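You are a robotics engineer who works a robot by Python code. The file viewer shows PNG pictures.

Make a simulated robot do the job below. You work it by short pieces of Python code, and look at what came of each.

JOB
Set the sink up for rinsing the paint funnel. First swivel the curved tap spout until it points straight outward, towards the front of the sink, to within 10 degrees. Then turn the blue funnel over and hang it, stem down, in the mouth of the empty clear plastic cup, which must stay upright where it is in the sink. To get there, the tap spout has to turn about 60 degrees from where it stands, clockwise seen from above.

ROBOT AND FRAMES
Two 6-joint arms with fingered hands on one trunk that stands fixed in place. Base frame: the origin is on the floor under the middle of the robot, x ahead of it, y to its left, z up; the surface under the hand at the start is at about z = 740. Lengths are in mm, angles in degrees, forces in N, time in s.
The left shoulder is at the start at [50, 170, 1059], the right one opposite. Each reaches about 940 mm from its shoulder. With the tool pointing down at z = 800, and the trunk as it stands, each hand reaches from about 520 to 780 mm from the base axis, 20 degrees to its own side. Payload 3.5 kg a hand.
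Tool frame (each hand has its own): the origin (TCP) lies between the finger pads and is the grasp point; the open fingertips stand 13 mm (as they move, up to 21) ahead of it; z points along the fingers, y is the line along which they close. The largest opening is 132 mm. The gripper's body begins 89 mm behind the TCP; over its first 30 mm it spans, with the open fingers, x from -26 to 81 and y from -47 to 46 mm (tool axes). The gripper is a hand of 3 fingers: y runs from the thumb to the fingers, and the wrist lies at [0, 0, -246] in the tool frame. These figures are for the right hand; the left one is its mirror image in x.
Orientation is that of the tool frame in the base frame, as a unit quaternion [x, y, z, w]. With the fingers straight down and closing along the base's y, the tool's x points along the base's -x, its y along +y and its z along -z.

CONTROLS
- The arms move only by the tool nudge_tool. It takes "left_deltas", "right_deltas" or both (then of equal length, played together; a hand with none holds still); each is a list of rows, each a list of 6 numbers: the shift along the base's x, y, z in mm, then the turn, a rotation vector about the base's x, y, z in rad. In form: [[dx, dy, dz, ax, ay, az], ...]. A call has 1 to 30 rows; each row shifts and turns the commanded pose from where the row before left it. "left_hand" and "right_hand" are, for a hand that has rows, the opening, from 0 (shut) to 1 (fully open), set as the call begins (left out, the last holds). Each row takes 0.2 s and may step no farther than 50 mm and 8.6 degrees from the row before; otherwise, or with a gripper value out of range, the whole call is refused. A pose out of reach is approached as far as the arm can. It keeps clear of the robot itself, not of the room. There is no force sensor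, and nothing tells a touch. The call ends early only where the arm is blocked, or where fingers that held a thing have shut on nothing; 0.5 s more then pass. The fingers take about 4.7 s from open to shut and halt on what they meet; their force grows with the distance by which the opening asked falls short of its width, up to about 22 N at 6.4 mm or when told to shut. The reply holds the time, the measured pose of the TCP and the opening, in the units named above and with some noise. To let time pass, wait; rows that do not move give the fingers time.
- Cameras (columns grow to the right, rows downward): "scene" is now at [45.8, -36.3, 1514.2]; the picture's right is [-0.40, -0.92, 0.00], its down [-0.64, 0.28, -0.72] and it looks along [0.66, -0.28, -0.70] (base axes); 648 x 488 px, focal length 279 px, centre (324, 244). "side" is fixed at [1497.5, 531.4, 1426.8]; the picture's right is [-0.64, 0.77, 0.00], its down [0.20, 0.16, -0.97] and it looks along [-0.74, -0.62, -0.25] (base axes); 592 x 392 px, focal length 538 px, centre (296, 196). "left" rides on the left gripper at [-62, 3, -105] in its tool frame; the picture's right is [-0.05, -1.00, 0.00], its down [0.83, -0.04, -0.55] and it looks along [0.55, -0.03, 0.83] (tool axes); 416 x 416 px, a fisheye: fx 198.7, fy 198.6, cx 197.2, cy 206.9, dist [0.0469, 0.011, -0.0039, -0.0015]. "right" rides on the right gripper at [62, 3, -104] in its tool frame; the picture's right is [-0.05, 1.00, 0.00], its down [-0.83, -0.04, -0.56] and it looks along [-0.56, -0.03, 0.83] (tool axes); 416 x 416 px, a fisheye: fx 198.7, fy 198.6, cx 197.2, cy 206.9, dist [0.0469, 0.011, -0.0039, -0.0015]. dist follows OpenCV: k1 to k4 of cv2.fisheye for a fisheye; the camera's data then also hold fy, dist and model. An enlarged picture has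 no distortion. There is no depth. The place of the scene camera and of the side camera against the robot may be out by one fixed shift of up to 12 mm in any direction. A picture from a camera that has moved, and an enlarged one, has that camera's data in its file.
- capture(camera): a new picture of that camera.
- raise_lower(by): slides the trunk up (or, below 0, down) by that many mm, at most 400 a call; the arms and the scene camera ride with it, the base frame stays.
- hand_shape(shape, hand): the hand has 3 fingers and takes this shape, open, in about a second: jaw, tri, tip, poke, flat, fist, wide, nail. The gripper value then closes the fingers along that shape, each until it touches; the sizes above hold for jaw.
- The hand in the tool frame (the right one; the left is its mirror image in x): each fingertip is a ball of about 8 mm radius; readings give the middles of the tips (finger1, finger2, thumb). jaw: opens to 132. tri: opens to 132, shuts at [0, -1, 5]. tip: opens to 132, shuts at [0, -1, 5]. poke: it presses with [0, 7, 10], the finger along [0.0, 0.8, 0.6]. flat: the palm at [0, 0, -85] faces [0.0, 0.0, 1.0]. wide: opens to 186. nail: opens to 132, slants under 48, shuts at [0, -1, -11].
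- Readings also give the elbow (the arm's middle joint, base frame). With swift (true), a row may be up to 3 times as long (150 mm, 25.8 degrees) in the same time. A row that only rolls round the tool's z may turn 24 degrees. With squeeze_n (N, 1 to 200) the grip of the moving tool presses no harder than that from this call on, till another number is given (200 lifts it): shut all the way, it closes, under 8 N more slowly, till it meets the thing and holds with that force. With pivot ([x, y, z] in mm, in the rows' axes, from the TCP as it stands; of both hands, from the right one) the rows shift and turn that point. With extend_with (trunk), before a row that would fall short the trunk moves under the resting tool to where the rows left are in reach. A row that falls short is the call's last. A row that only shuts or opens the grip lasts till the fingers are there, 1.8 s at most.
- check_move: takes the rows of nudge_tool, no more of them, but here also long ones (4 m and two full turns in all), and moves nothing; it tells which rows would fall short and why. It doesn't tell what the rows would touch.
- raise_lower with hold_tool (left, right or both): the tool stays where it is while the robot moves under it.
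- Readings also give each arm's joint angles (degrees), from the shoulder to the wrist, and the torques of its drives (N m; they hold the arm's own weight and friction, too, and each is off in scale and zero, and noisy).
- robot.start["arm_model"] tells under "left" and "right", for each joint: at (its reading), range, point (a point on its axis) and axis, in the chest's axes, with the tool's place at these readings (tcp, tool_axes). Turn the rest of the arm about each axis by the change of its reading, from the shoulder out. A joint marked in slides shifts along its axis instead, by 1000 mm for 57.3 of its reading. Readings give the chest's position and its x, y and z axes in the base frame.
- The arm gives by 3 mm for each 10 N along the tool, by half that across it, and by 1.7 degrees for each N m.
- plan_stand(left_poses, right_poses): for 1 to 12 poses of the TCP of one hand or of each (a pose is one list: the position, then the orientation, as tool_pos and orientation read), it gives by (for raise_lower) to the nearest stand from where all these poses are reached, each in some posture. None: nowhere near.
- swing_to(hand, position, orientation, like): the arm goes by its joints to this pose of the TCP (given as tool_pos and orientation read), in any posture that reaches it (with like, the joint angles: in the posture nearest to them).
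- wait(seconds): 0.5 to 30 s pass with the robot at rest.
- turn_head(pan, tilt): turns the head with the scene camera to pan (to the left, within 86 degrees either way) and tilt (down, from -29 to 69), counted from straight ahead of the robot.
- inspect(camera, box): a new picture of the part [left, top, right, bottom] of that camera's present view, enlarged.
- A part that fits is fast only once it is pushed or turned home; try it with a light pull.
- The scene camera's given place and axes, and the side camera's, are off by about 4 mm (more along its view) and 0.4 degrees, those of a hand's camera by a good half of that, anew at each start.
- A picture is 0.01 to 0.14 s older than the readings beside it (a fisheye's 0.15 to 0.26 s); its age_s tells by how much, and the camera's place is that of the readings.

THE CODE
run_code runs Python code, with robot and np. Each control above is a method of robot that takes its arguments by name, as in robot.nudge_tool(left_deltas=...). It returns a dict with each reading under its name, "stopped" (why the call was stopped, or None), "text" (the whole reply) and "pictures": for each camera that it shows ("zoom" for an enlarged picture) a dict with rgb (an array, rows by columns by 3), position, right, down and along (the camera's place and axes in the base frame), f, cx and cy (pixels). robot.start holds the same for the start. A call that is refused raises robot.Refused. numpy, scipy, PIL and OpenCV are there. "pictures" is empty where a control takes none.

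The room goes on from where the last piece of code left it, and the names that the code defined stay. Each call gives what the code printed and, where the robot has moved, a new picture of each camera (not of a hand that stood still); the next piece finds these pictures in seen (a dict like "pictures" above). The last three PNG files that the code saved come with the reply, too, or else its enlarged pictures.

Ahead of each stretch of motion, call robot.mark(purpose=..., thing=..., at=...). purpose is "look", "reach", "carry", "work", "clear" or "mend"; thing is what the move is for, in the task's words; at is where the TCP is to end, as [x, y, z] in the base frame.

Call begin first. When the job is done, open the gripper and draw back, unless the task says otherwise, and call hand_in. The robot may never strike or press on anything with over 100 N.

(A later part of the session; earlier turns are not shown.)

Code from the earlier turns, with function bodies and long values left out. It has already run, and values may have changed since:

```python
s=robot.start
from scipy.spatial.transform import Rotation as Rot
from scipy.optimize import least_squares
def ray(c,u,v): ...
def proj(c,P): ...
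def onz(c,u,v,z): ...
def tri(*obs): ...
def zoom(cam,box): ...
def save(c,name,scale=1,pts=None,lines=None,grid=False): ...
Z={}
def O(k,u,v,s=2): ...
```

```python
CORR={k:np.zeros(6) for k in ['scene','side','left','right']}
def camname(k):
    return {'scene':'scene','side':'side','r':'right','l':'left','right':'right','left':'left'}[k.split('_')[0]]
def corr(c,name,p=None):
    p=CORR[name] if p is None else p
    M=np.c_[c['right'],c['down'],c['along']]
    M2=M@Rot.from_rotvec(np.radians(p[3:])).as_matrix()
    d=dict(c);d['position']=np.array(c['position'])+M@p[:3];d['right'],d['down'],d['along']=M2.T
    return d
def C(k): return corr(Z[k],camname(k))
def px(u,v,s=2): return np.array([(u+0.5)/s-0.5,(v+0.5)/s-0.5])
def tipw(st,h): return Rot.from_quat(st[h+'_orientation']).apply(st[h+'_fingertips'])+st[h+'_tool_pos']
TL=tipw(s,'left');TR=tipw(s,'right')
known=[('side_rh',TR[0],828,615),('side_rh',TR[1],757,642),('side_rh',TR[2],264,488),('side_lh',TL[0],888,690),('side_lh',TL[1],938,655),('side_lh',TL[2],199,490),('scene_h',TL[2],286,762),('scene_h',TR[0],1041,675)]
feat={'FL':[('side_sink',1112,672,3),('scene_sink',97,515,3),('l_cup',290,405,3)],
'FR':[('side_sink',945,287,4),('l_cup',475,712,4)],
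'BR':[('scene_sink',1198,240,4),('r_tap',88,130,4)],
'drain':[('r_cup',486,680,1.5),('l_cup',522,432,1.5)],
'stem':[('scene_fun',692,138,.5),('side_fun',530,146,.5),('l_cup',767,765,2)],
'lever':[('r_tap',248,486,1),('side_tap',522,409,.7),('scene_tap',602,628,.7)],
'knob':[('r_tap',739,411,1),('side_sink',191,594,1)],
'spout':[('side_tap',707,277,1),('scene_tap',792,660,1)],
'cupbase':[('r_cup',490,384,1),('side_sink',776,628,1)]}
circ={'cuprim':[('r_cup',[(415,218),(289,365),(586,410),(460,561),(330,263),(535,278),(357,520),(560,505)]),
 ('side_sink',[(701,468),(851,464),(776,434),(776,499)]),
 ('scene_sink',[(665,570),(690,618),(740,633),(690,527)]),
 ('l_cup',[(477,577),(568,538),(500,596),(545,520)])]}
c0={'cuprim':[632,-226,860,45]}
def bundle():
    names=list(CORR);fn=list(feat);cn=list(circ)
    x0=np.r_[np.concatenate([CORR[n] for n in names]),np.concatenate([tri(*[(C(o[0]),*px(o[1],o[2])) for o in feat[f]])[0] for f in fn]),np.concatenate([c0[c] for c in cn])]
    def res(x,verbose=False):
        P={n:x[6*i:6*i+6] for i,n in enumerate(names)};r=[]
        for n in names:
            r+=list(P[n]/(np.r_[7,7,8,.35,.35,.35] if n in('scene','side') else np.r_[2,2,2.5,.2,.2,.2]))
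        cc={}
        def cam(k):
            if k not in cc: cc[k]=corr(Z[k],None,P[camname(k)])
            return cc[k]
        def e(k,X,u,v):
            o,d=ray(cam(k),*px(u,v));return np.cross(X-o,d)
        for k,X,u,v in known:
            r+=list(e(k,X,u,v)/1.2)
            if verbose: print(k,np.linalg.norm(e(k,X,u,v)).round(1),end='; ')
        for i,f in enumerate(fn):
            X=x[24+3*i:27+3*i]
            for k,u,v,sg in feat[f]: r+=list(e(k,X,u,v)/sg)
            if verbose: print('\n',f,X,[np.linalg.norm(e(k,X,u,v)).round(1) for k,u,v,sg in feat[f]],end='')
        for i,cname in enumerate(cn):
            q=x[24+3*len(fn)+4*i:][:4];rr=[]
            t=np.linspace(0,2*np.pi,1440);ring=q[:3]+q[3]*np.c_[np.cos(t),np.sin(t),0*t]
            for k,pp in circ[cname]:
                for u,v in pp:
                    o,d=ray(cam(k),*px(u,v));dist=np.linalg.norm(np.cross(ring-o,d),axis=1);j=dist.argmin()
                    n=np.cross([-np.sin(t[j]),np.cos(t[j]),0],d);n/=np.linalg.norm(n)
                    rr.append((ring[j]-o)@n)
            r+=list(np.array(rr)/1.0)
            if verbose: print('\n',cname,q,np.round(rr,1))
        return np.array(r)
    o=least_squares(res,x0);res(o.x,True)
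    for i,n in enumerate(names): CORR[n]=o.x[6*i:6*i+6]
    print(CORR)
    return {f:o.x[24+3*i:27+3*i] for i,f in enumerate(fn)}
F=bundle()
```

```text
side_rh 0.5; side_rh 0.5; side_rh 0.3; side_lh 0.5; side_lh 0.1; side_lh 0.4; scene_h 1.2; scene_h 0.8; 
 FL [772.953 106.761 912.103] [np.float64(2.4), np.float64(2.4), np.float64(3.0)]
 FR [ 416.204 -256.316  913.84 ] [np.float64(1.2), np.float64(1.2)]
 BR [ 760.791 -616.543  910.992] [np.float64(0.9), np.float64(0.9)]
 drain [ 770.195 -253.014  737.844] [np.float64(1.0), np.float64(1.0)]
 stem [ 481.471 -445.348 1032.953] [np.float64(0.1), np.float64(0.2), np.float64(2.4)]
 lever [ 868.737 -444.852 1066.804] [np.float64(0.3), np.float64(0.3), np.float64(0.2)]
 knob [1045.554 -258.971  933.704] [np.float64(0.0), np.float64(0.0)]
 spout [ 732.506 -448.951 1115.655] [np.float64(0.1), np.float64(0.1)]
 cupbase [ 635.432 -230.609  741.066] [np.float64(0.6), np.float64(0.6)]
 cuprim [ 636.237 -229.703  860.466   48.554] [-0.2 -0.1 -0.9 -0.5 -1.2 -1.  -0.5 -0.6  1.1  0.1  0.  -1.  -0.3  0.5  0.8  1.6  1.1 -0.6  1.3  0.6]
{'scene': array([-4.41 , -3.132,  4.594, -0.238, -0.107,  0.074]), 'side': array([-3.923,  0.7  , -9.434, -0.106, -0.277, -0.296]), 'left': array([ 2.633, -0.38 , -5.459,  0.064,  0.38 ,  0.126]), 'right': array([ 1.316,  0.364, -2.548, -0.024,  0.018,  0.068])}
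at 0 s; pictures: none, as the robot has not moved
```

```python
def fitcirc(obs,q0,fix=None):
    t=np.linspace(0,2*np.pi,2880)
    def res(q):
        ring=q[:3]+q[3]*np.c_[np.cos(t),np.sin(t),0*t];rr=[]
        for c,pp in obs:
            for u,v in pp:
                o,d=ray(c,*px(u,v));j=np.linalg.norm(np.cross(ring-o,d),axis=1).argmin()
                n=np.cross([-np.sin(t[j]),np.cos(t[j]),0],d);n/=np.linalg.norm(n);rr.append((ring[j]-o)@n)
        if fix: rr+=[(q[i]-v)*3 for i,v in fix.items()]
        return np.array(rr)
    o=least_squares(res,np.array(q0,float));return o.x,res(o.x).round(1)
print('fun bottom',fitcirc([(C('scene_fun'),[(600,757),(480,725),(380,652),(790,716)]),(C('side_fun'),[(307,645),(766,630),(540,709),(400,697),(690,690)])],[481,-445,910,52]))
print('fun band top',fitcirc([(C('scene_fun'),[(620,739),(500,712),(327,520),(850,580),(400,403),(820,495),(780,705)]),(C('side_fun'),[(305,618),(767,605),(540,683),(680,662)])],[481,-445,916,52]))
print('neck',fitcirc([(C('scene_fun'),[(605,317),(686,332),(642,355)])],[481,-445,980,7],{0:481.5,1:-445.3}))
print('tip',fitcirc([(C('scene_fun'),[(662,136),(721,141),(692,120),(692,158)]),(C('side_fun'),[(506,146)])],[481,-445,1033,5]))
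print('tap foot',fitcirc([(C('side_tap'),[(467,720),(568,714),(518,739),(490,735),(550,732)])],[910,-400,912,25],{2:912.5}))
# riser axis: planes through the centre lines
def vaxis(obs):
    A=[];b=[]
    for c,u,v in obs:
        o,d=ray(c,*px(u,v));n=np.array([-d[1],d[0]]);n/=np.linalg.norm(n);A.append(n);b.append(n@o[:2])
    p=np.linalg.lstsq(np.array(A),np.array(b),rcond=None)[0];return p,np.array(A)@p-b
print('riser',vaxis([(C('side_tap'),485,250),(C('side_tap'),504,560),(C('scene_tap'),445,400),(C('scene_tap'),444,650)]))
print('nozzle',vaxis([(C('side_tap'),706,265),(C('side_tap'),703,200),(C('scene_tap'),794,645),(C('scene_tap'),806,500)]))
for k,a,b in [('side_sink',(1115,660),(953,295)),('side_sink',(1183,458),(900,10)),('scene_sink',(240,513),(745,668)),('side_sink',(1012,590),(920,335)),('side_sink',(286,630),(378,350)),('side_sink',(350,672),(940,645))]:
    p=onz(C(k),*px(*a),912);q=onz(C(k),*px(*b),912);print(k,p,q,np.degrees(np.arctan2(*(p-q)[1::-1])))
for n,k,a in [('tab1','scene_fun',(664,757)),('tab2','scene_fun',(764,732)),('tab3','scene_fun',(718,820)),('tab4','scene_fun',(792,800)),('tabtip','scene_fun',(760,819)),('tabtip','side_fun',(776,564))]:
    print(n,onz(C(k),*px(*a),912))
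for a in [(435,843)]: print('sponge corner',onz(C('scene_fun'),*px(*a),940))
print(tri((C('scene_fun'),*px(435,843)),(C('side_fun'),*px(998,515))))
Z['scene_r']=zoom('scene',[350,130,648,400]);save(C('scene_r'),'a.png',2)
```

```text
fun bottom (array([ 480.084, -446.134,  907.751,   57.382]), array([-0.2,  0.1,  0. ,  0.1,  0. , -0.1, -0.4, -0.1,  0.5]))
fun band top (array([ 480.617, -445.047,  914.776,   57.392]), array([ 0.2, -0. ,  0.8, -0.3, -0.6, -0.4,  0.5,  0.6, -0.3, -0.4, -0.9]))
neck (array([ 481.427, -445.376,  980.319,    8.536]), array([-0.5,  0.5,  0.1, -0.2, -0.2]))
tip (array([ 481.278, -445.205, 1033.055,    5.882]), array([-0. , -0. ,  0.1,  0.1,  0. ]))
tap foot (array([ 915.813, -397.079,  912.501,   26.753]), array([ 0.3, -0.4,  0.5, -1.3,  1.1,  0. ]))
riser (array([ 915.164, -398.469]), array([ 1.171, -1.171,  0.53 , -0.527]))
nozzle (array([ 732.728, -448.917]), array([-0.046,  0.046,  0.349, -0.349]))
side_sink [766.44 104.83 912.  ] [ 419.633 -247.174  912.   ] 45.42602742085057
side_sink [547.722  17.722 912.   ] [-308.227 -859.311  912.   ] 45.69703364485116
scene_sink [745.625  33.721 912.   ] [ 525.662 -188.715  912.   ] 45.32026765868708
side_sink [743.688  28.194 912.   ] [ 496.899 -219.091  912.   ] 45.05761029885955
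side_sink [1014.107 -226.491  912.   ] [ 760.022 -483.235  912.   ] 45.2982051704776
side_sink [1016.662 -170.702  912.   ] [811.317  31.512 912.   ] -44.55975119876756
tab1 [ 423.124 -426.318  912.   ]
tab2 [ 420.407 -449.967  912.   ]
tab3 [ 404.318 -426.878  912.   ]
tab4 [ 402.591 -444.318  912.   ]
tabtip [ 401.039 -435.113  912.   ]
tabtip [ 414.316 -424.379  912.   ]
sponge corner [ 405.446 -353.588  940.   ]
(array([ 407.507, -355.993,  938.047]), [1.2, 1.2])
at 0 s; pictures: a.png
```

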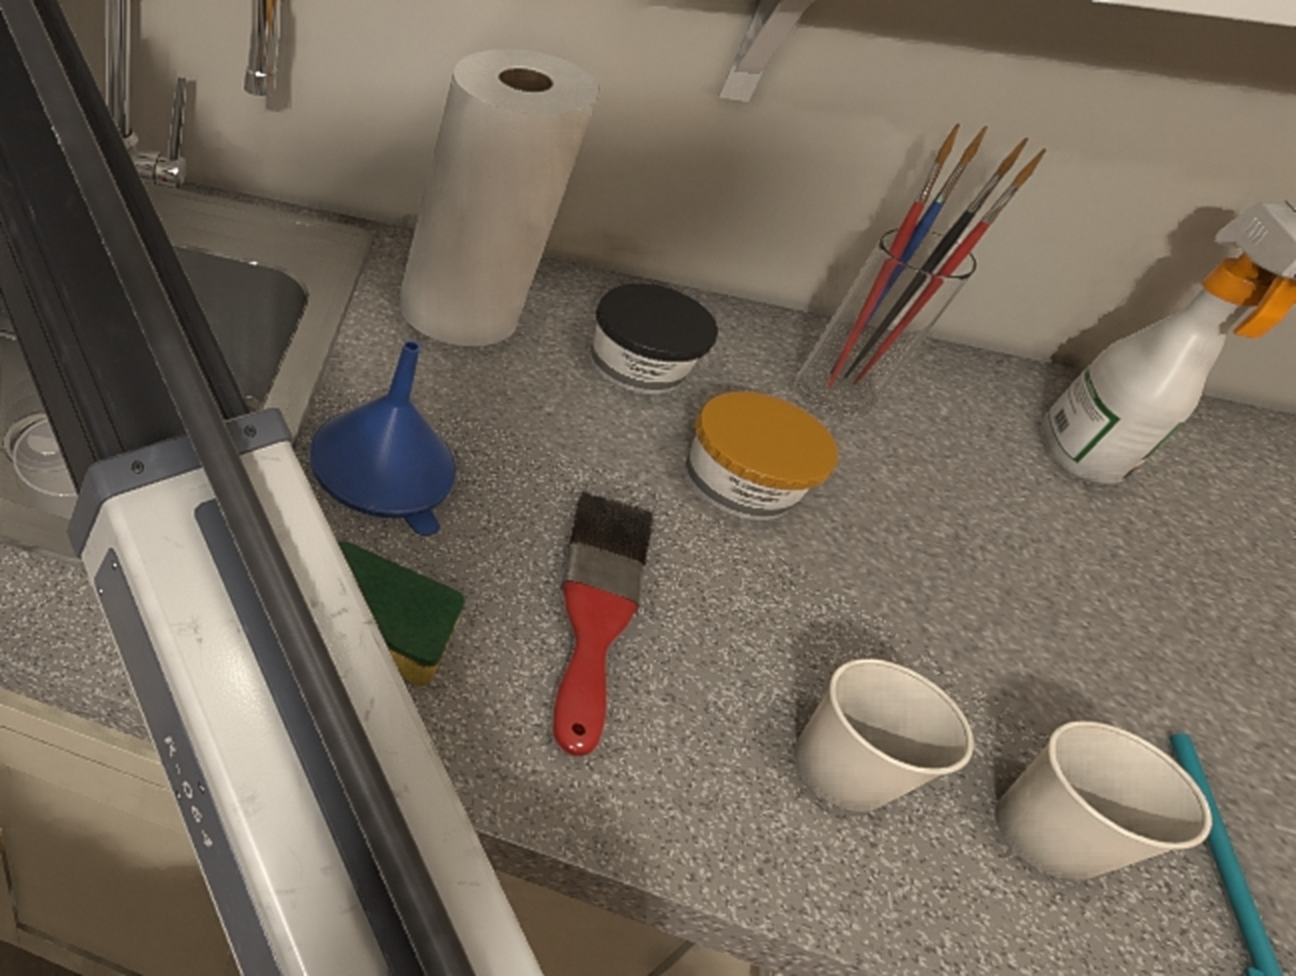

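```python
AX=np.array([915.3,-398.2]);NOZ=np.array([732.7,-448.9])
a0=np.degrees(np.arctan2(*(NOZ-AX)[::-1]))%360;RS=np.linalg.norm(NOZ-AX);print(a0,RS)
def onplane(c,u,v,ang):
    e=np.array([np.cos(np.radians(ang)),np.sin(np.radians(ang)),0]);n=np.array([-e[1],e[0],0]);o,d=ray(c,*px(u,v))
    P=o+d*((np.r_[AX,0]-o)@n)/(d@n);return np.array([(P-np.r_[AX,0])@e,P[2]])
for p in [(447,300),(470,205),(520,145),(585,119),(660,145),(735,222),(785,320),(808,440),(797,615),(792,660)]: print(p,onplane(C('scene_tap'),*p,a0))
def spout(ang,zc=1166):
    e=np.array([np.cos(np.radians(ang)),np.sin(np.radians(ang)),0]);R=RS/2
    pts=[(0,1000)]+[(R-R*np.cos(t),zc+R*np.sin(t)) for t in np.linspace(0,np.pi,19)]+[(RS,1114)]
    return np.array([np.r_[AX,z]+r*e for r,z in pts])
save(C('scene_tap'),'a.png',1.5,lines=[spout(a0)]);save(C('side_tap'),'b.png',1.5,lines=[spout(a0)])
print('roll top',tri((C('scene_r'),*px(525,79)),(C('side_tap'),*px(666,174))))
print('cups',onz(C('scene_r'),*px(900,716),1000),onz(C('scene_r'),*px(1128,785),1000),'orange',onz(C('scene_r'),*px(767,435),960))
```

```text
195.51763744600777 189.50791540196934
(447, 300) [   2.883 1181.75 ]
(470, 205) [  16.103 1217.306]
(520, 145) [  42.796 1242.842]
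(585, 119) [  75.381 1258.189]
(660, 145) [ 111.558 1258.799]
(735, 222) [ 147.513 1244.969]
(785, 320) [ 172.688 1222.475]
(808, 440) [ 187.372 1189.613]
(797, 615) [ 190.016 1131.926]
(792, 660) [ 189.741 1115.77 ]
roll top (array([ 623.511, -626.487, 1138.159]), [0.1, 0.1])
cups [ 140.76  -539.218 1000.   ] [  65.381 -613.572 1000.   ] orange [ 351.999 -695.651  960.   ]
at 0 s; pictures: a.png, b.png
```

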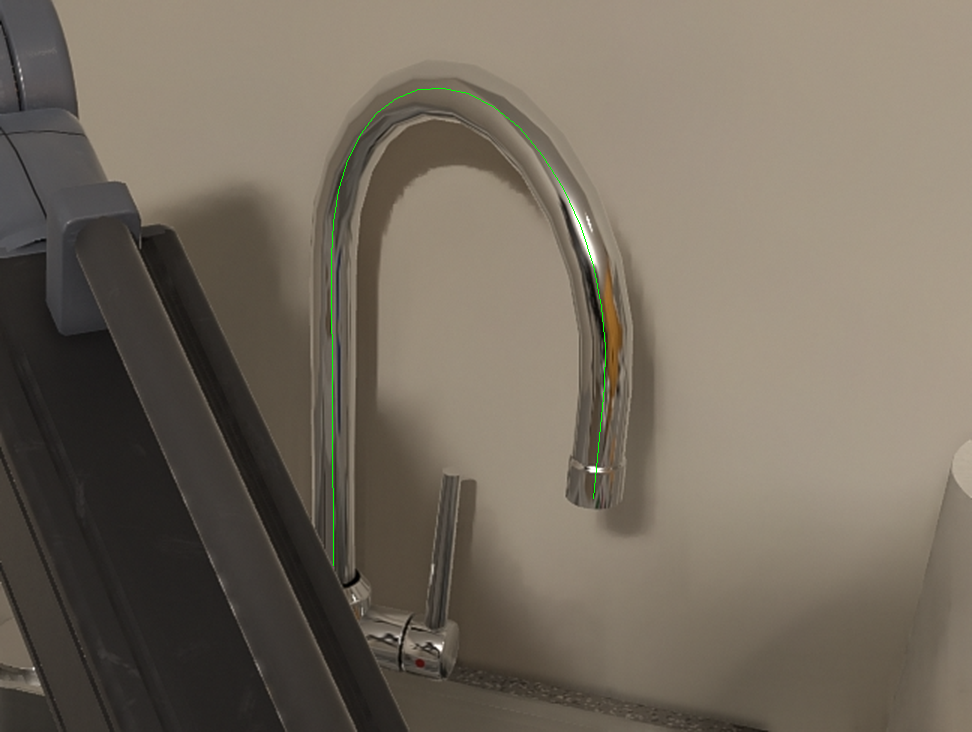

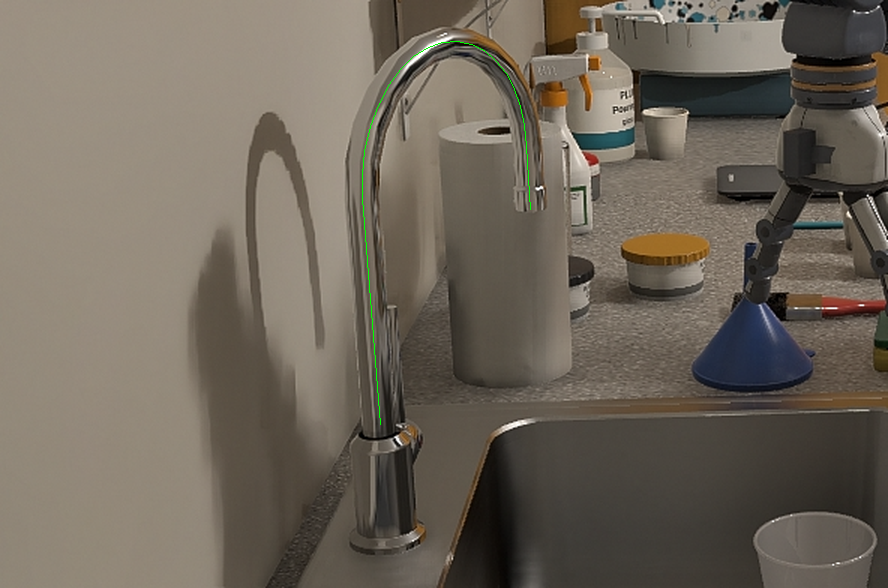

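```python
from scipy.spatial.transform import Slerp
from scipy.interpolate import CubicSpline
AM=s['arm_model'];ST=s
def fk(h,q,chest=None,allp=False):
    m=AM[h];R=np.eye(3);t=np.zeros(3);pts=[]
    for i in range(7):
        a=np.array(m['axis'][i],float);p=np.array(m['point'][i]);d=q[i]-m['at'][i]
        pts.append(R@p+t)
        if not a.any(): continue
        a/=np.linalg.norm(a)
        if m['slides'][i]: t=t+R@a*d*1000/57.3
        else:
            Ri=Rot.from_rotvec(a*np.radians(d)).as_matrix();t=t+R@(p-Ri@p);R=R@Ri
    ch=np.array(ST['chest position'] if chest is None else chest)
    out=(R@m['tcp']+t+ch,Rot.from_matrix(R@np.array(m['tool_axes']).T))
    return out+(np.array(pts)+ch,) if allp else out
def ik(h,P,R,q0=None,chest=None):
    q0=np.array(ST[h+'_joint angles'] if q0 is None else q0,float);idx=[0,1,3,4,5,6]
    def res(x):
        q=np.zeros(7);q[idx]=x;p,r=fk(h,q,chest);return np.r_[p-P,200*(r*R.inv()).as_rotvec()]
    o=least_squares(res,q0[idx]);q=np.zeros(7);q[idx]=o.x;return q
def pose(h,st=None):
    st=st or ST;return np.array(st[h+'_tool_pos'],float),Rot.from_quat(st[h+'_orientation'])
def frame(z,y):
    z=np.array(z,float);z/=np.linalg.norm(z);y=np.array(y,float);y-=z*(y@z);y/=np.linalg.norm(y);return Rot.from_matrix(np.c_[np.cross(y,z),y,z])
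def hp(head,pitch):
    h,p=np.radians([head,pitch]);return frame([np.cos(h)*np.cos(p),np.sin(h)*np.cos(p),-np.sin(p)],[-np.sin(h),np.cos(h),0])
def bez(pts,t):
    pts=[np.array(p,float) for p in pts]
    while len(pts)>1: pts=[a+(b-a)*t for a,b in zip(pts,pts[1:])]
    return pts[0]
def ease(n,a=2,b=3):
    w=np.array([min(1,(i+1)/(a+1),(n-i)/(b+1)) for i in range(n)]);return np.clip(np.r_[0,np.cumsum(w)/w.sum()],0,1)
def curve(pts,R0,R1,n,r0=0,r1=1,a=2,b=3):
    sl=Slerp([0,1],Rot.concatenate([R0,R1]))
    return [(bez(pts,t),sl(float(np.clip((t-r0)/(r1-r0),0,1)))) for t in ease(n,a,b)]
def rows(ps):
    return [[float(v) for v in np.r_[b[0]-a[0],(b[1]*a[1].inv()).as_rotvec()]] for a,b in zip(ps,ps[1:])]
def report(h,ps,every=3,q=None):
    r=np.array(rows(ps));print(h,len(r),'rows; max step',np.linalg.norm(r[:,:3],axis=1).max().round(1),np.degrees(np.linalg.norm(r[:,3:],axis=1)).max().round(1))
    for i,(P,R) in enumerate(ps):
        q=ik(h,P,R,q)
        if i%every==0 or i==len(ps)-1: print(i,P.round(0),q.round(1),'wrist',(P+R.apply([0,0,-246])).round(0))
    return q
def show(r):
    global ST;ST=r
    print('stopped:',r['stopped']);print(r['text'])
def spoutgrasp(ang,pitch=25,deep=4):
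    e=np.array([np.cos(np.radians(ang)),np.sin(np.radians(ang)),0]);R=hp(ang-180,pitch);p=np.radians(pitch)
    return np.r_[AX,1166+RS/2*np.sin(p)]+e*RS/2*(1+np.cos(p))+R.apply([0,0,deep]),R
G,RG=spoutgrasp(a0,deep=0)
P0,R0=pose('right');pre=G+RG.apply([0,0,-55])
ps=curve([P0,P0+[0,-110,50],pre+RG.apply([0,0,-45])+[0,0,-20],pre],R0,RG,16,r1=0.92)
q=report('right',ps)
sp=spout(a0);spd=np.concatenate([np.linspace(a,b,10) for a,b in zip(sp,sp[1:])])
print([int(min(np.linalg.norm(spd-(P+R.apply(t)),axis=1).min() for t in [[12,55,10],[-12,55,10],[0,-55,10],[0,-75,5]])) for P,R in ps])
sw=[spoutgrasp(a0+(135.4-a0)*t,deep=0) for t in ease(16)]
report('right',sw,q=q)
print(robot.check_move(right_deltas=rows(ps+sw[::2]))['text'])
```

```text
right 16 rows; max step 32.9 5.4
0 [ 683. -171. 1079.] [   0.2  112.7    0.    15.3    0.1 -112.7  -90.1] wrist [ 683. -172. 1325.]
3 [ 682. -224. 1104.] [   6.   115.8    0.    13.6    2.9 -105.7  -97.2] wrist [ 638. -232. 1346.]
6 [ 676. -312. 1147.] [  17.4  119.5    0.    11.8   12.1  -95.9 -109.3] wrist [ 569. -332. 1368.]
9 [ 673. -392. 1189.] [  29.2  120.5    0.    11.2   26.4  -87.  -121.8] wrist [ 512. -428. 1372.]
12 [ 678. -447. 1220.] [  37.6  118.4    0.    11.1   42.8  -78.4 -134. ] wrist [ 477. -499. 1351.]
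15 [ 691. -460. 1229.] [  39.4  116.3    0.    11.2   50.5  -73.8 -139.8] wrist [ 476. -520. 1333.]
16 [ 693. -460. 1229.] [  39.2  116.3    0.    11.3   50.4  -73.7 -139.7] wrist [ 478. -520. 1333.]
[212, 203, 185, 157, 129, 102, 78, 57, 45, 44, 47, 56, 65, 71, 73, 72, 71]
right 16 rows; max step 14.0 4.5
0 [ 741. -447. 1206.] [  35.2  113.2    0.    12.3   48.7  -68.9 -139.7] wrist [ 526. -506. 1310.]
3 [ 736. -419. 1206.] [  30.6  114.9    0.    10.    38.5  -61.6 -128.6] wrist [ 514. -445. 1310.]
6 [ 736. -377. 1206.] [  21.3  116.6    0.     7.9   16.4  -53.6 -106.2] wrist [ 515. -351. 1310.]
9 [ 746. -336. 1206.] [ 10.4 116.8   0.    7.7 -11.  -52.7 -79.2] wrist [ 536. -259. 1310.]
12 [ 765. -299. 1206.] [  0.6 115.3   0.    9.5 -34.8 -59.5 -55.4] wrist [ 579. -176. 1310.]
15 [ 784. -274. 1206.] [ -4.9 113.5   0.   11.9 -47.2 -67.5 -42.1] wrist [ 622. -120. 1310.]
16 [ 787. -271. 1206.] [ -5.4 113.3   0.   12.2 -48.3 -68.5 -40.9] wrist [ 628. -115. 1310.]
every row is in reach
right fingertips at the last pose, as now bent (base frame): [[837.0, -217.0, 1195.0], [844.0, -225.0, 1216.0], [735.0, -326.0, 1206.0]]
at 0 s; pictures: scene, side
```

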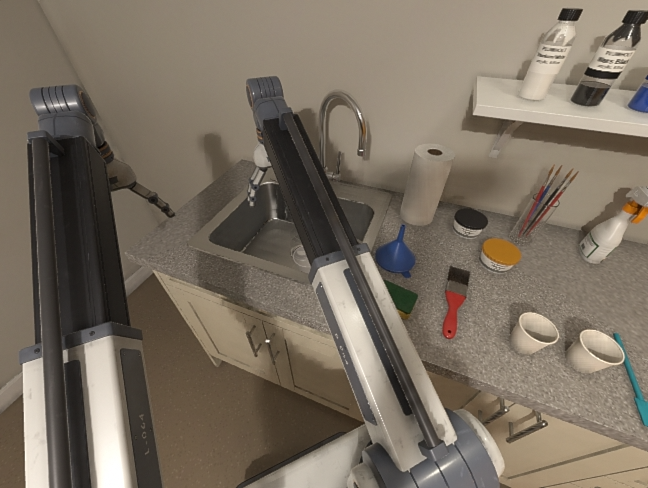

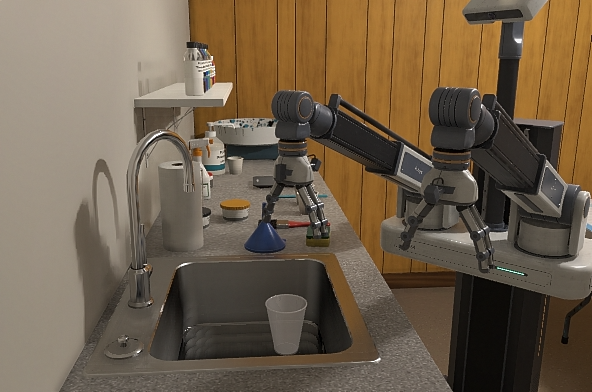

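```python
sc=corr(s['pictures']['scene'],'scene');sd=corr(s['pictures']['side'],'side')
print(tri((sc,474,107),(sd,224,99)),tri((sc,477,76),(sd,135,99)))
```

```text
(array([ 500.728, -573.388, 1305.951]), [1.3, 1.3]) (array([ 667.265, -743.801, 1308.471]), [0.8, 0.8])
at 0 s; pictures: none, as the robot has not moved
```

```python
def spoutgrasp(ang,pitch=15,yaw=15,deep=0):
    e=np.array([np.cos(np.radians(ang)),np.sin(np.radians(ang)),0]);R=hp(ang-180,pitch)*Rot.from_euler('x',yaw,degrees=True);p=np.radians(pitch)
    return np.r_[AX,1166+RS/2*np.sin(p)]+e*RS/2*(1+np.cos(p))+R.apply([0,0,deep]),R
G,RG=spoutgrasp(a0);print(G,RG.as_matrix().T)
pre=G+RG.apply([0,0,-50])
ps=curve([P0,P0+[-15,-110,40],pre+RG.apply([0,0,-70])+[0,0,-20],pre],R0,RG,15,r1=0.92)
q=report('right',ps,2)
print([int(min(np.linalg.norm(spd-(P+R.apply(t)),axis=1).min() for t in [[12,55,10],[-12,55,10],[0,-55,10],[0,-75,5]])) for P,R in ps])
SH=np.array([501,-573,1296])+np.outer(np.linspace(0,500,50),[-.703,-.711,0])
print('shelf',[int(min(np.linalg.norm(SH-w,axis=1).min() for w in np.linspace([50,-170,1059],P+R.apply([0,0,-246]),20))) for P,R in ps])
sw=[spoutgrasp(a0+(135.4-a0)*t) for t in ease(16)]
report('right',sw,q=q)
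print(robot.check_move(right_deltas=rows(ps+sw[::2]))['text'])
```

```text
[ 735.811 -448.036 1190.524] [[-0.249 -0.069 -0.966]
 [-0.018  0.998 -0.067]
 [ 0.968  0.    -0.25 ]]
right 15 rows; max step 32.9 6.6
0 [ 683. -171. 1079.] [   0.2  112.7    0.    15.3    0.1 -112.7  -90.1] wrist [ 683. -172. 1325.]
2 [ 679. -199. 1089.] [   2.7  114.4    0.    13.8    0.2 -107.9  -92.9] wrist [ 651. -198. 1333.]
4 [ 669. -257. 1113.] [  9.1 117.7   0.   11.1   2.6 -98.2 -99.1] wrist [ 586. -255. 1345.]
6 [ 659. -316. 1139.] [  16.8  119.9    0.     8.8    8.4  -88.1 -106.2] wrist [ 525. -314. 1346.]
8 [ 653. -370. 1164.] [  24.9  120.3    0.     7.2   17.5  -77.6 -114.1] wrist [ 476. -368. 1335.]
10 [ 655. -414. 1185.] [  31.6  118.5    0.     6.1   28.9  -66.5 -123.1] wrist [ 443. -412. 1311.]
12 [ 668. -441. 1199.] [  35.2  114.5    0.     5.5   42.3  -54.5 -133.9] wrist [ 433. -441. 1274.]
14 [ 683. -448. 1203.] [  35.1  112.9    0.     6.    45.9  -50.9 -137.1] wrist [ 445. -448. 1264.]
15 [ 687. -448. 1203.] [  34.9  112.8    0.     6.2   45.7  -50.6 -137. ] wrist [ 449. -448. 1265.]
[212, 203, 185, 157, 131, 109, 90, 78, 74, 71, 72, 74, 75, 73, 70, 68]
shelf [404, 397, 382, 356, 328, 297, 265, 235, 210, 189, 171, 158, 150, 145, 140, 138]
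right 16 rows; max step 14.5 4.5
0 [ 736. -448. 1191.] [  31.9  110.     0.     8.1   44.7  -46.7 -137. ] wrist [ 498. -448. 1252.]
3 [ 730. -420. 1191.] [  25.6  111.3    0.     6.3   26.   -39.4 -118.9] wrist [ 495. -383. 1252.]
6 [ 730. -376. 1191.] [ 14.2 112.    0.    5.3 -12.9 -37.4 -81.6] wrist [ 510. -286. 1252.]
9 [ 740. -334. 1191.] [  2.9 111.1   0.    6.5 -44.7 -48.  -51.3] wrist [ 547. -195. 1252.]
12 [ 760. -295. 1191.] [ -5.6 109.    0.    9.7 -62.  -63.3 -34.5] wrist [ 604. -116. 1252.]
15 [ 780. -270. 1191.] [ -9.7 107.3   0.   12.9 -69.2 -74.9 -26.9] wrist [ 657.  -66. 1252.]
16 [ 783. -267. 1191.] [-10.1 107.1   0.   13.3 -69.8 -76.1 -26.2] wrist [ 664.  -61. 1252.]
every row is in reach
right fingertips at the last pose, as now bent (base frame): [[845.0, -231.0, 1174.0], [849.0, -235.0, 1197.0], [719.0, -308.0, 1196.0]]
at 0 s; pictures: scene, side
```

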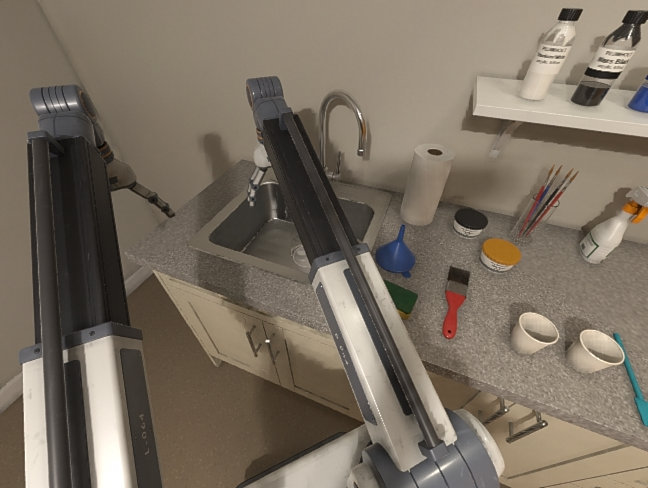

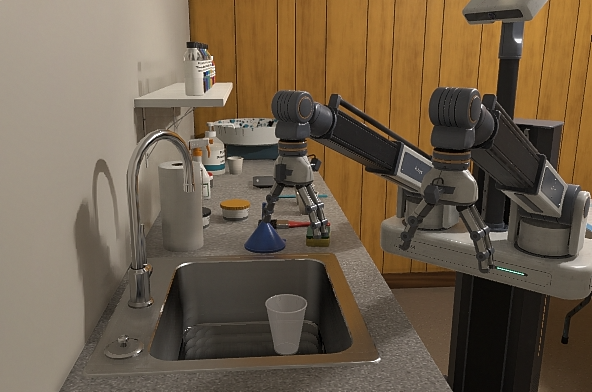

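```python
robot.mark(purpose='reach',thing='tap spout',at=[float(v) for v in G])
r=robot.nudge_tool(right_deltas=rows(ps),right_hand=0.45);show(r)
CMD={'right':ps[-1],'left':pose('left',s)}
def cap(n): return corr(robot.capture(camera=n)['pictures'][n],n)
def zc(n,box): return corr(zoom(n,box),n)
c=cap('right');save(c,'a.png',2,lines=[spout(a0)],pts=tipw(ST,'right'))
c=zc('side',[130,100,300,220]);save(c,'b.png',2,lines=[spout(a0)],pts=tipw(ST,'right'))
```

```text
stopped: None
time_s: 3.9
left_tool_pos: [683.6, 169.9, 1098.0]
left_orientation: [0.0, 1.0, 0.0, 0.0]
left_finger_gap: 131.9
left_shape: jaw
left_fingertips: [[-11.8, 73.9, 4.5], [12.3, 74.2, 4.7], [-0.8, -74.5, 3.9]]
left_joint angles: [0.0, 114.3, 0.0, 15.7, 0.0, -114.4, 90.0]
left_joint torques: [-0.41, 18.35, -0.53, 7.6, 0.0, 0.09, -0.04]
left_elbow: [590.5, 170.2, 1303.0]
right_tool_pos: [686.3, -447.4, 1203.7]
right_orientation: [-0.027, 0.793, -0.023, 0.608]
right_finger_gap: 58.5
right_shape: jaw
right_fingertips: [[11.9, 37.3, 5.1], [-12.5, 36.9, 5.3], [0.3, -37.9, 3.6]]
right_joint angles: [34.7, 113.4, 0.0, 6.1, 44.8, -50.8, -136.0]
right_joint torques: [0.75, 13.44, -1.22, 8.05, 0.58, 0.44, 0.21]
right_elbow: [373.0, -392.6, 1227.7]
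right joints allow a turn about the tool's z of: [310.0, -30.0]
trunk travel left (down, up): [-544.0, 166.0]
chest position: [0.6, -0.1, 1058.6]
chest axes: [[1.0, 0.0, -0.001], [0.0, 1.0, 0.0003], [0.001, -0.0003, 1.0]]
head pan, tilt: [-23.4, 44.2]
at 4 s; pictures: scene, right, side, a.png, b.png
```

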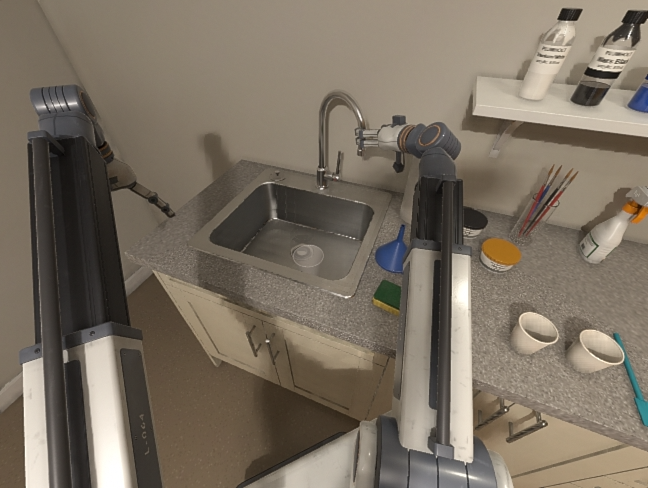

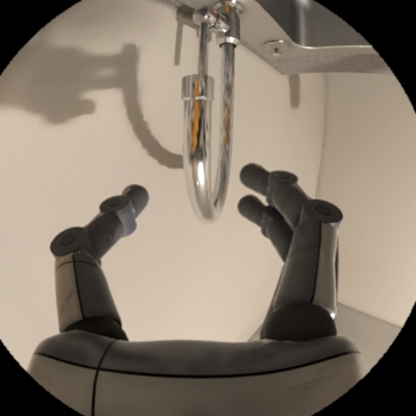

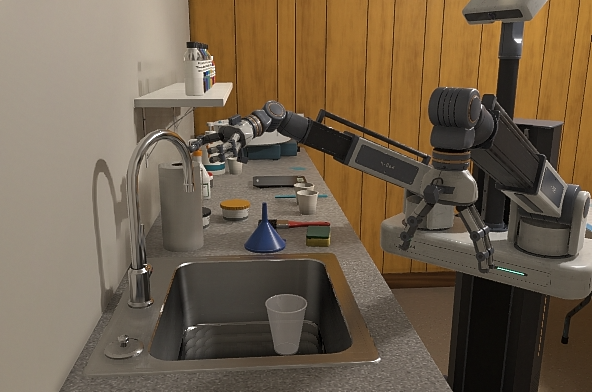

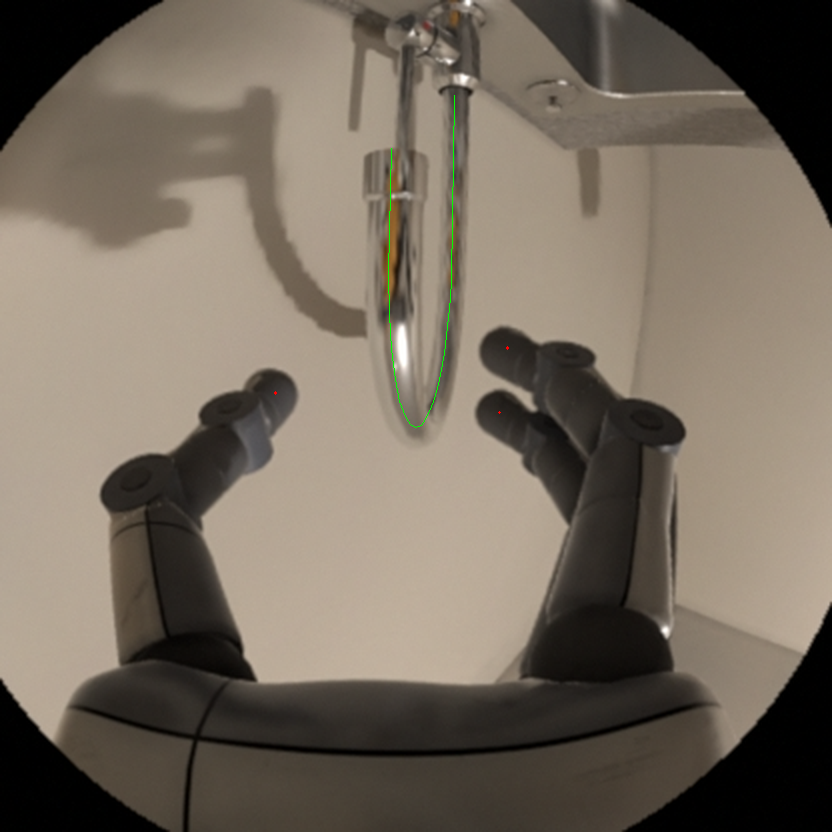

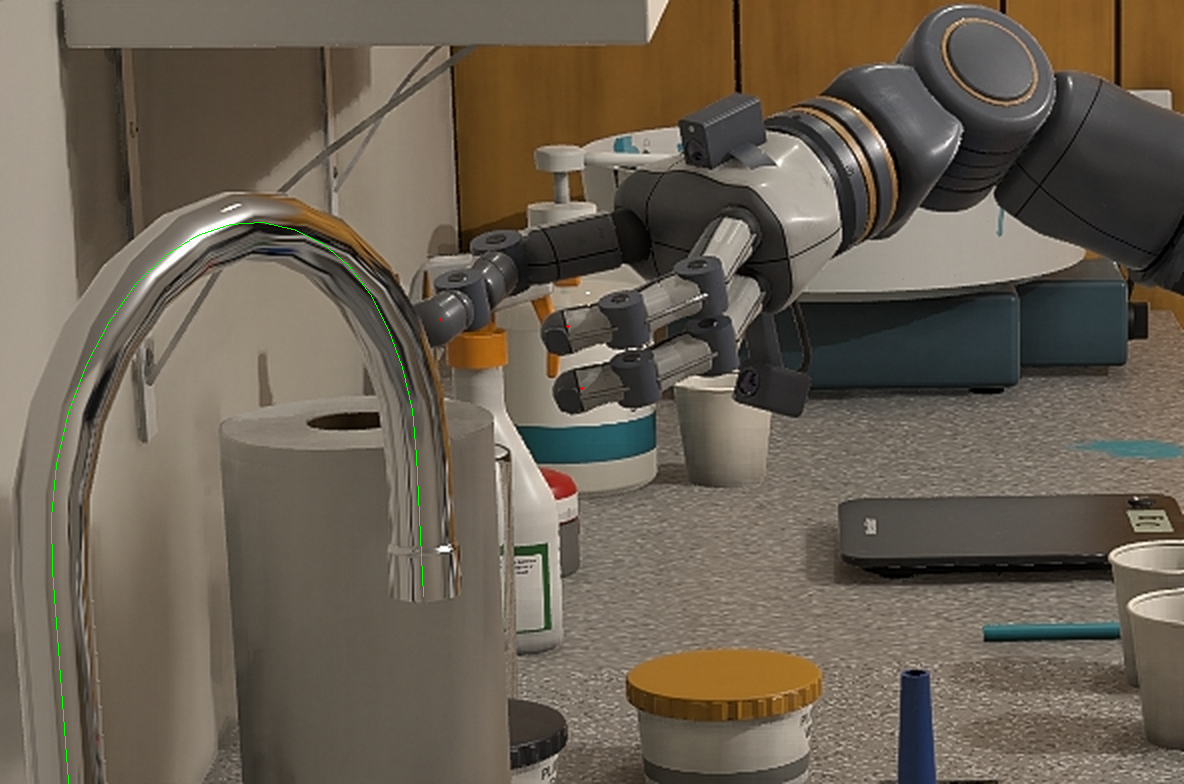

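```python
Z['scene_cup']=zoom('scene',[270,228,350,288]);save(C('scene_cup'),'cup.png',2,pts=np.array([[636.2+48.5*np.cos(t),-229.7+48.5*np.sin(t),860.5] for t in np.linspace(0,6.28,24)]))
G2=G+[0,1.5,0]+RG.apply([0,0,-1])
ps=curve([CMD['right'][0],G2],RG,RG,4,a=1,b=2)
r=robot.nudge_tool(right_deltas=rows(ps),right_hand=0.33);print(r['stopped'],r['right_tool_pos'])
r=robot.nudge_tool(right_deltas=[[0]*6],right_hand=0,squeeze_n=15);show(r);CMD['right']=ps[-1]
c=zc('side',[130,100,300,220]);save(c,'b.png',2,lines=[spout(a0)],pts=tipw(ST,'right'))
```

```text
None [733.0, -446.2, 1191.6]
stopped: None
time_s: 7.6
left_tool_pos: [683.9, 169.8, 1097.9]
left_orientation: [0.0, 1.0, 0.0, 0.0]
left_finger_gap: 131.9
left_shape: jaw
left_fingertips: [[-11.8, 73.9, 4.5], [12.3, 74.2, 4.7], [-0.8, -74.5, 3.9]]
left_joint angles: [0.0, 114.3, 0.0, 15.7, 0.0, -114.4, 90.0]
left_joint torques: [-0.35, 18.39, -0.35, 7.62, -0.02, 0.11, -0.03]
left_elbow: [590.5, 170.2, 1303.0]
right_tool_pos: [734.4, -446.2, 1190.8]
right_orientation: [-0.027, 0.793, -0.023, 0.608]
right_finger_gap: 19.8
right_shape: jaw
right_fingertips: [[12.2, 18.2, 5.0], [-12.5, 17.7, 4.7], [0.5, -17.8, 3.6]]
right_joint angles: [31.6, 110.6, 0.0, 7.9, 43.5, -46.9, -135.8]
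right_joint torques: [0.23, 14.62, -0.95, 7.35, 0.75, 0.61, 0.09]
right_elbow: [417.8, -393.4, 1222.7]
right joints allow a turn about the tool's z of: [310.0, -30.0]
trunk travel left (down, up): [-544.0, 166.0]
chest position: [0.9, -0.1, 1058.6]
chest axes: [[1.0, 0.0, -0.0012], [0.0, 1.0, 0.0004], [0.0012, -0.0004, 1.0]]
head pan, tilt: [-23.4, 44.2]
at 8 s; pictures: scene, right, side, cup.png, b.png
```

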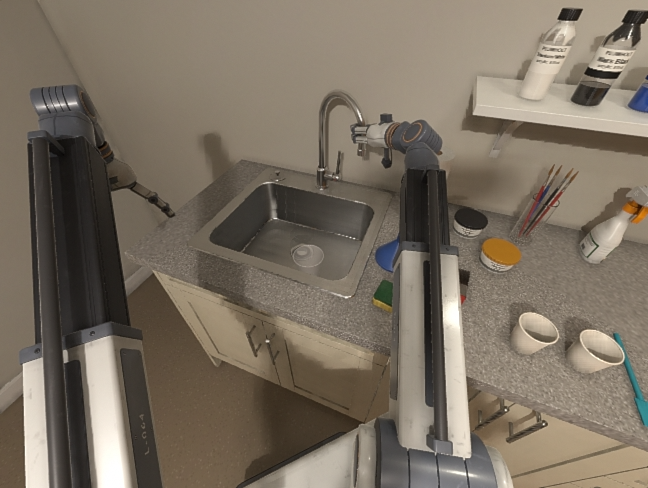

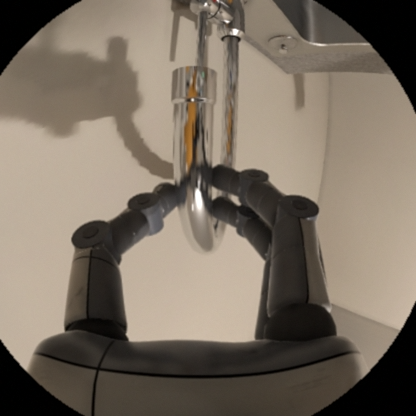

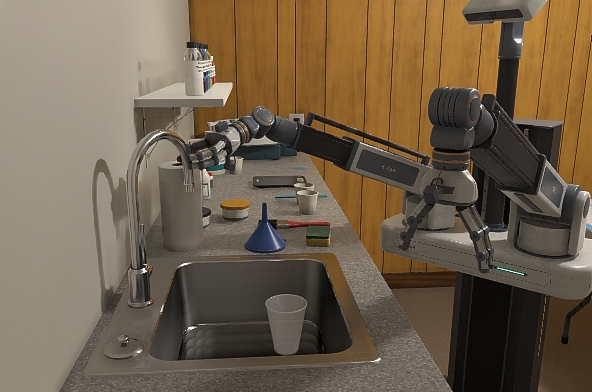

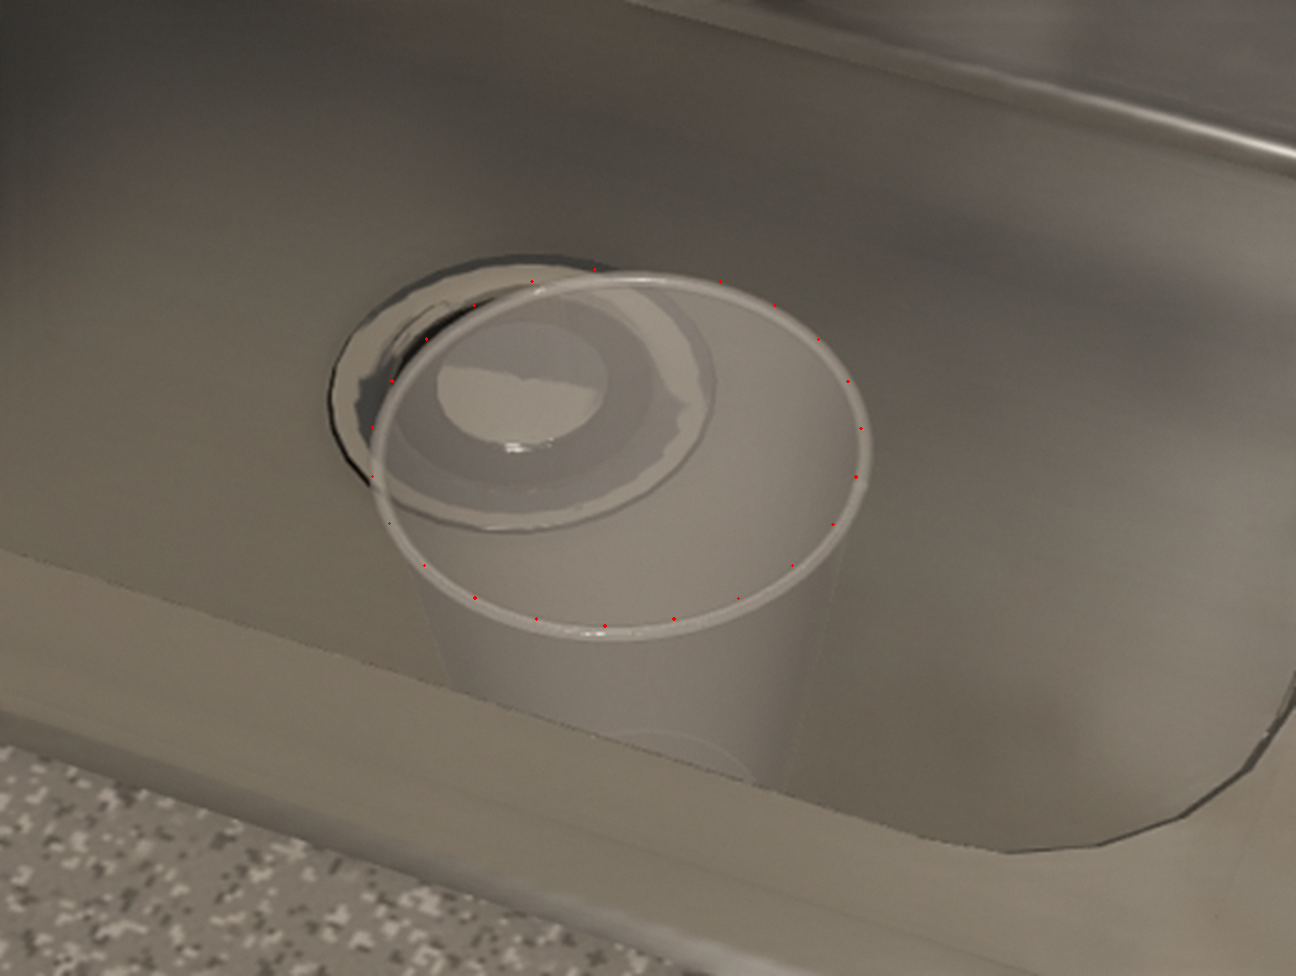

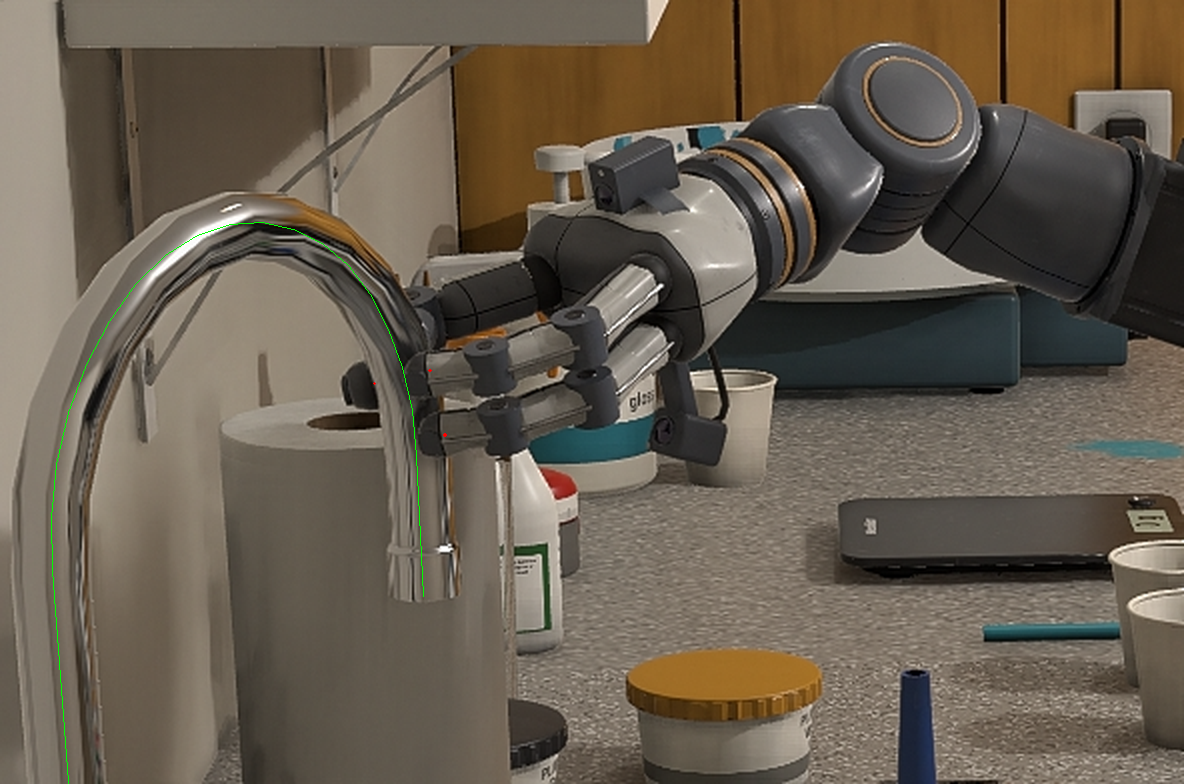

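```python
A3=np.r_[AX,0];Pc,Rc=CMD['right']
ps=[]
for t in ease(20,3,3):
    Q=Rot.from_euler('z',-60*t,degrees=True);ps.append((A3+Q.apply(Pc-A3),Q*Rc))
robot.mark(purpose='work',thing='tap spout',at=[float(v) for v in ps[-1][0]])
r=robot.nudge_tool(right_deltas=rows(ps));show(r);CMD['right']=ps[-1];print(ps[-1][0],ps[-1][1].as_quat())
c=zc('side',[110,90,350,320]);save(c,'b.png',2,lines=[spout(135.4)],pts=tipw(ST,'right'))
c=zc('scene',[200,70,380,205]);save(c,'a.png',2,lines=[spout(135.4)],pts=tipw(ST,'right'))
```

```text
stopped: None
time_s: 12.5
left_tool_pos: [683.9, 170.3, 1097.8]
left_orientation: [0.0, 1.0, 0.0, 0.0]
left_finger_gap: 131.9
left_shape: jaw
left_fingertips: [[-11.8, 73.9, 4.5], [12.3, 74.2, 4.7], [-0.8, -74.5, 3.9]]
left_joint angles: [0.0, 114.4, 0.0, 15.7, 0.0, -114.4, 90.0]
left_joint torques: [-0.55, 18.35, -0.37, 7.45, -0.02, 0.09, -0.04]
left_elbow: [592.1, 171.2, 1301.6]
right_tool_pos: [780.7, -265.8, 1192.1]
right_orientation: [0.369, 0.7, -0.323, 0.518]
right_finger_gap: 19.7
right_shape: jaw
right_fingertips: [[12.2, 18.2, 5.0], [-12.5, 17.7, 4.7], [0.5, -17.8, 3.6]]
right_joint angles: [-10.3, 107.6, 0.0, 13.2, -69.5, -76.3, -26.7]
right_joint torques: [0.95, 20.19, -1.35, 6.19, -1.95, 0.4, 0.01]
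right_elbow: [565.2, -77.2, 1226.8]
right joints allow a turn about the tool's z of: [200.0, -140.0]
trunk travel left (down, up): [-544.0, 166.0]
chest position: [1.4, 0.3, 1058.5]
chest axes: [[1.0, 0.0001, -0.0017], [-0.0001, 1.0, 0.0], [0.0017, 0.0, 1.0]]
head pan, tilt: [-23.4, 44.2]
[ 783.211 -266.088 1190.774] [ 0.371  0.698 -0.324  0.519]
at 13 s; pictures: scene, right, side, b.png, a.png
```

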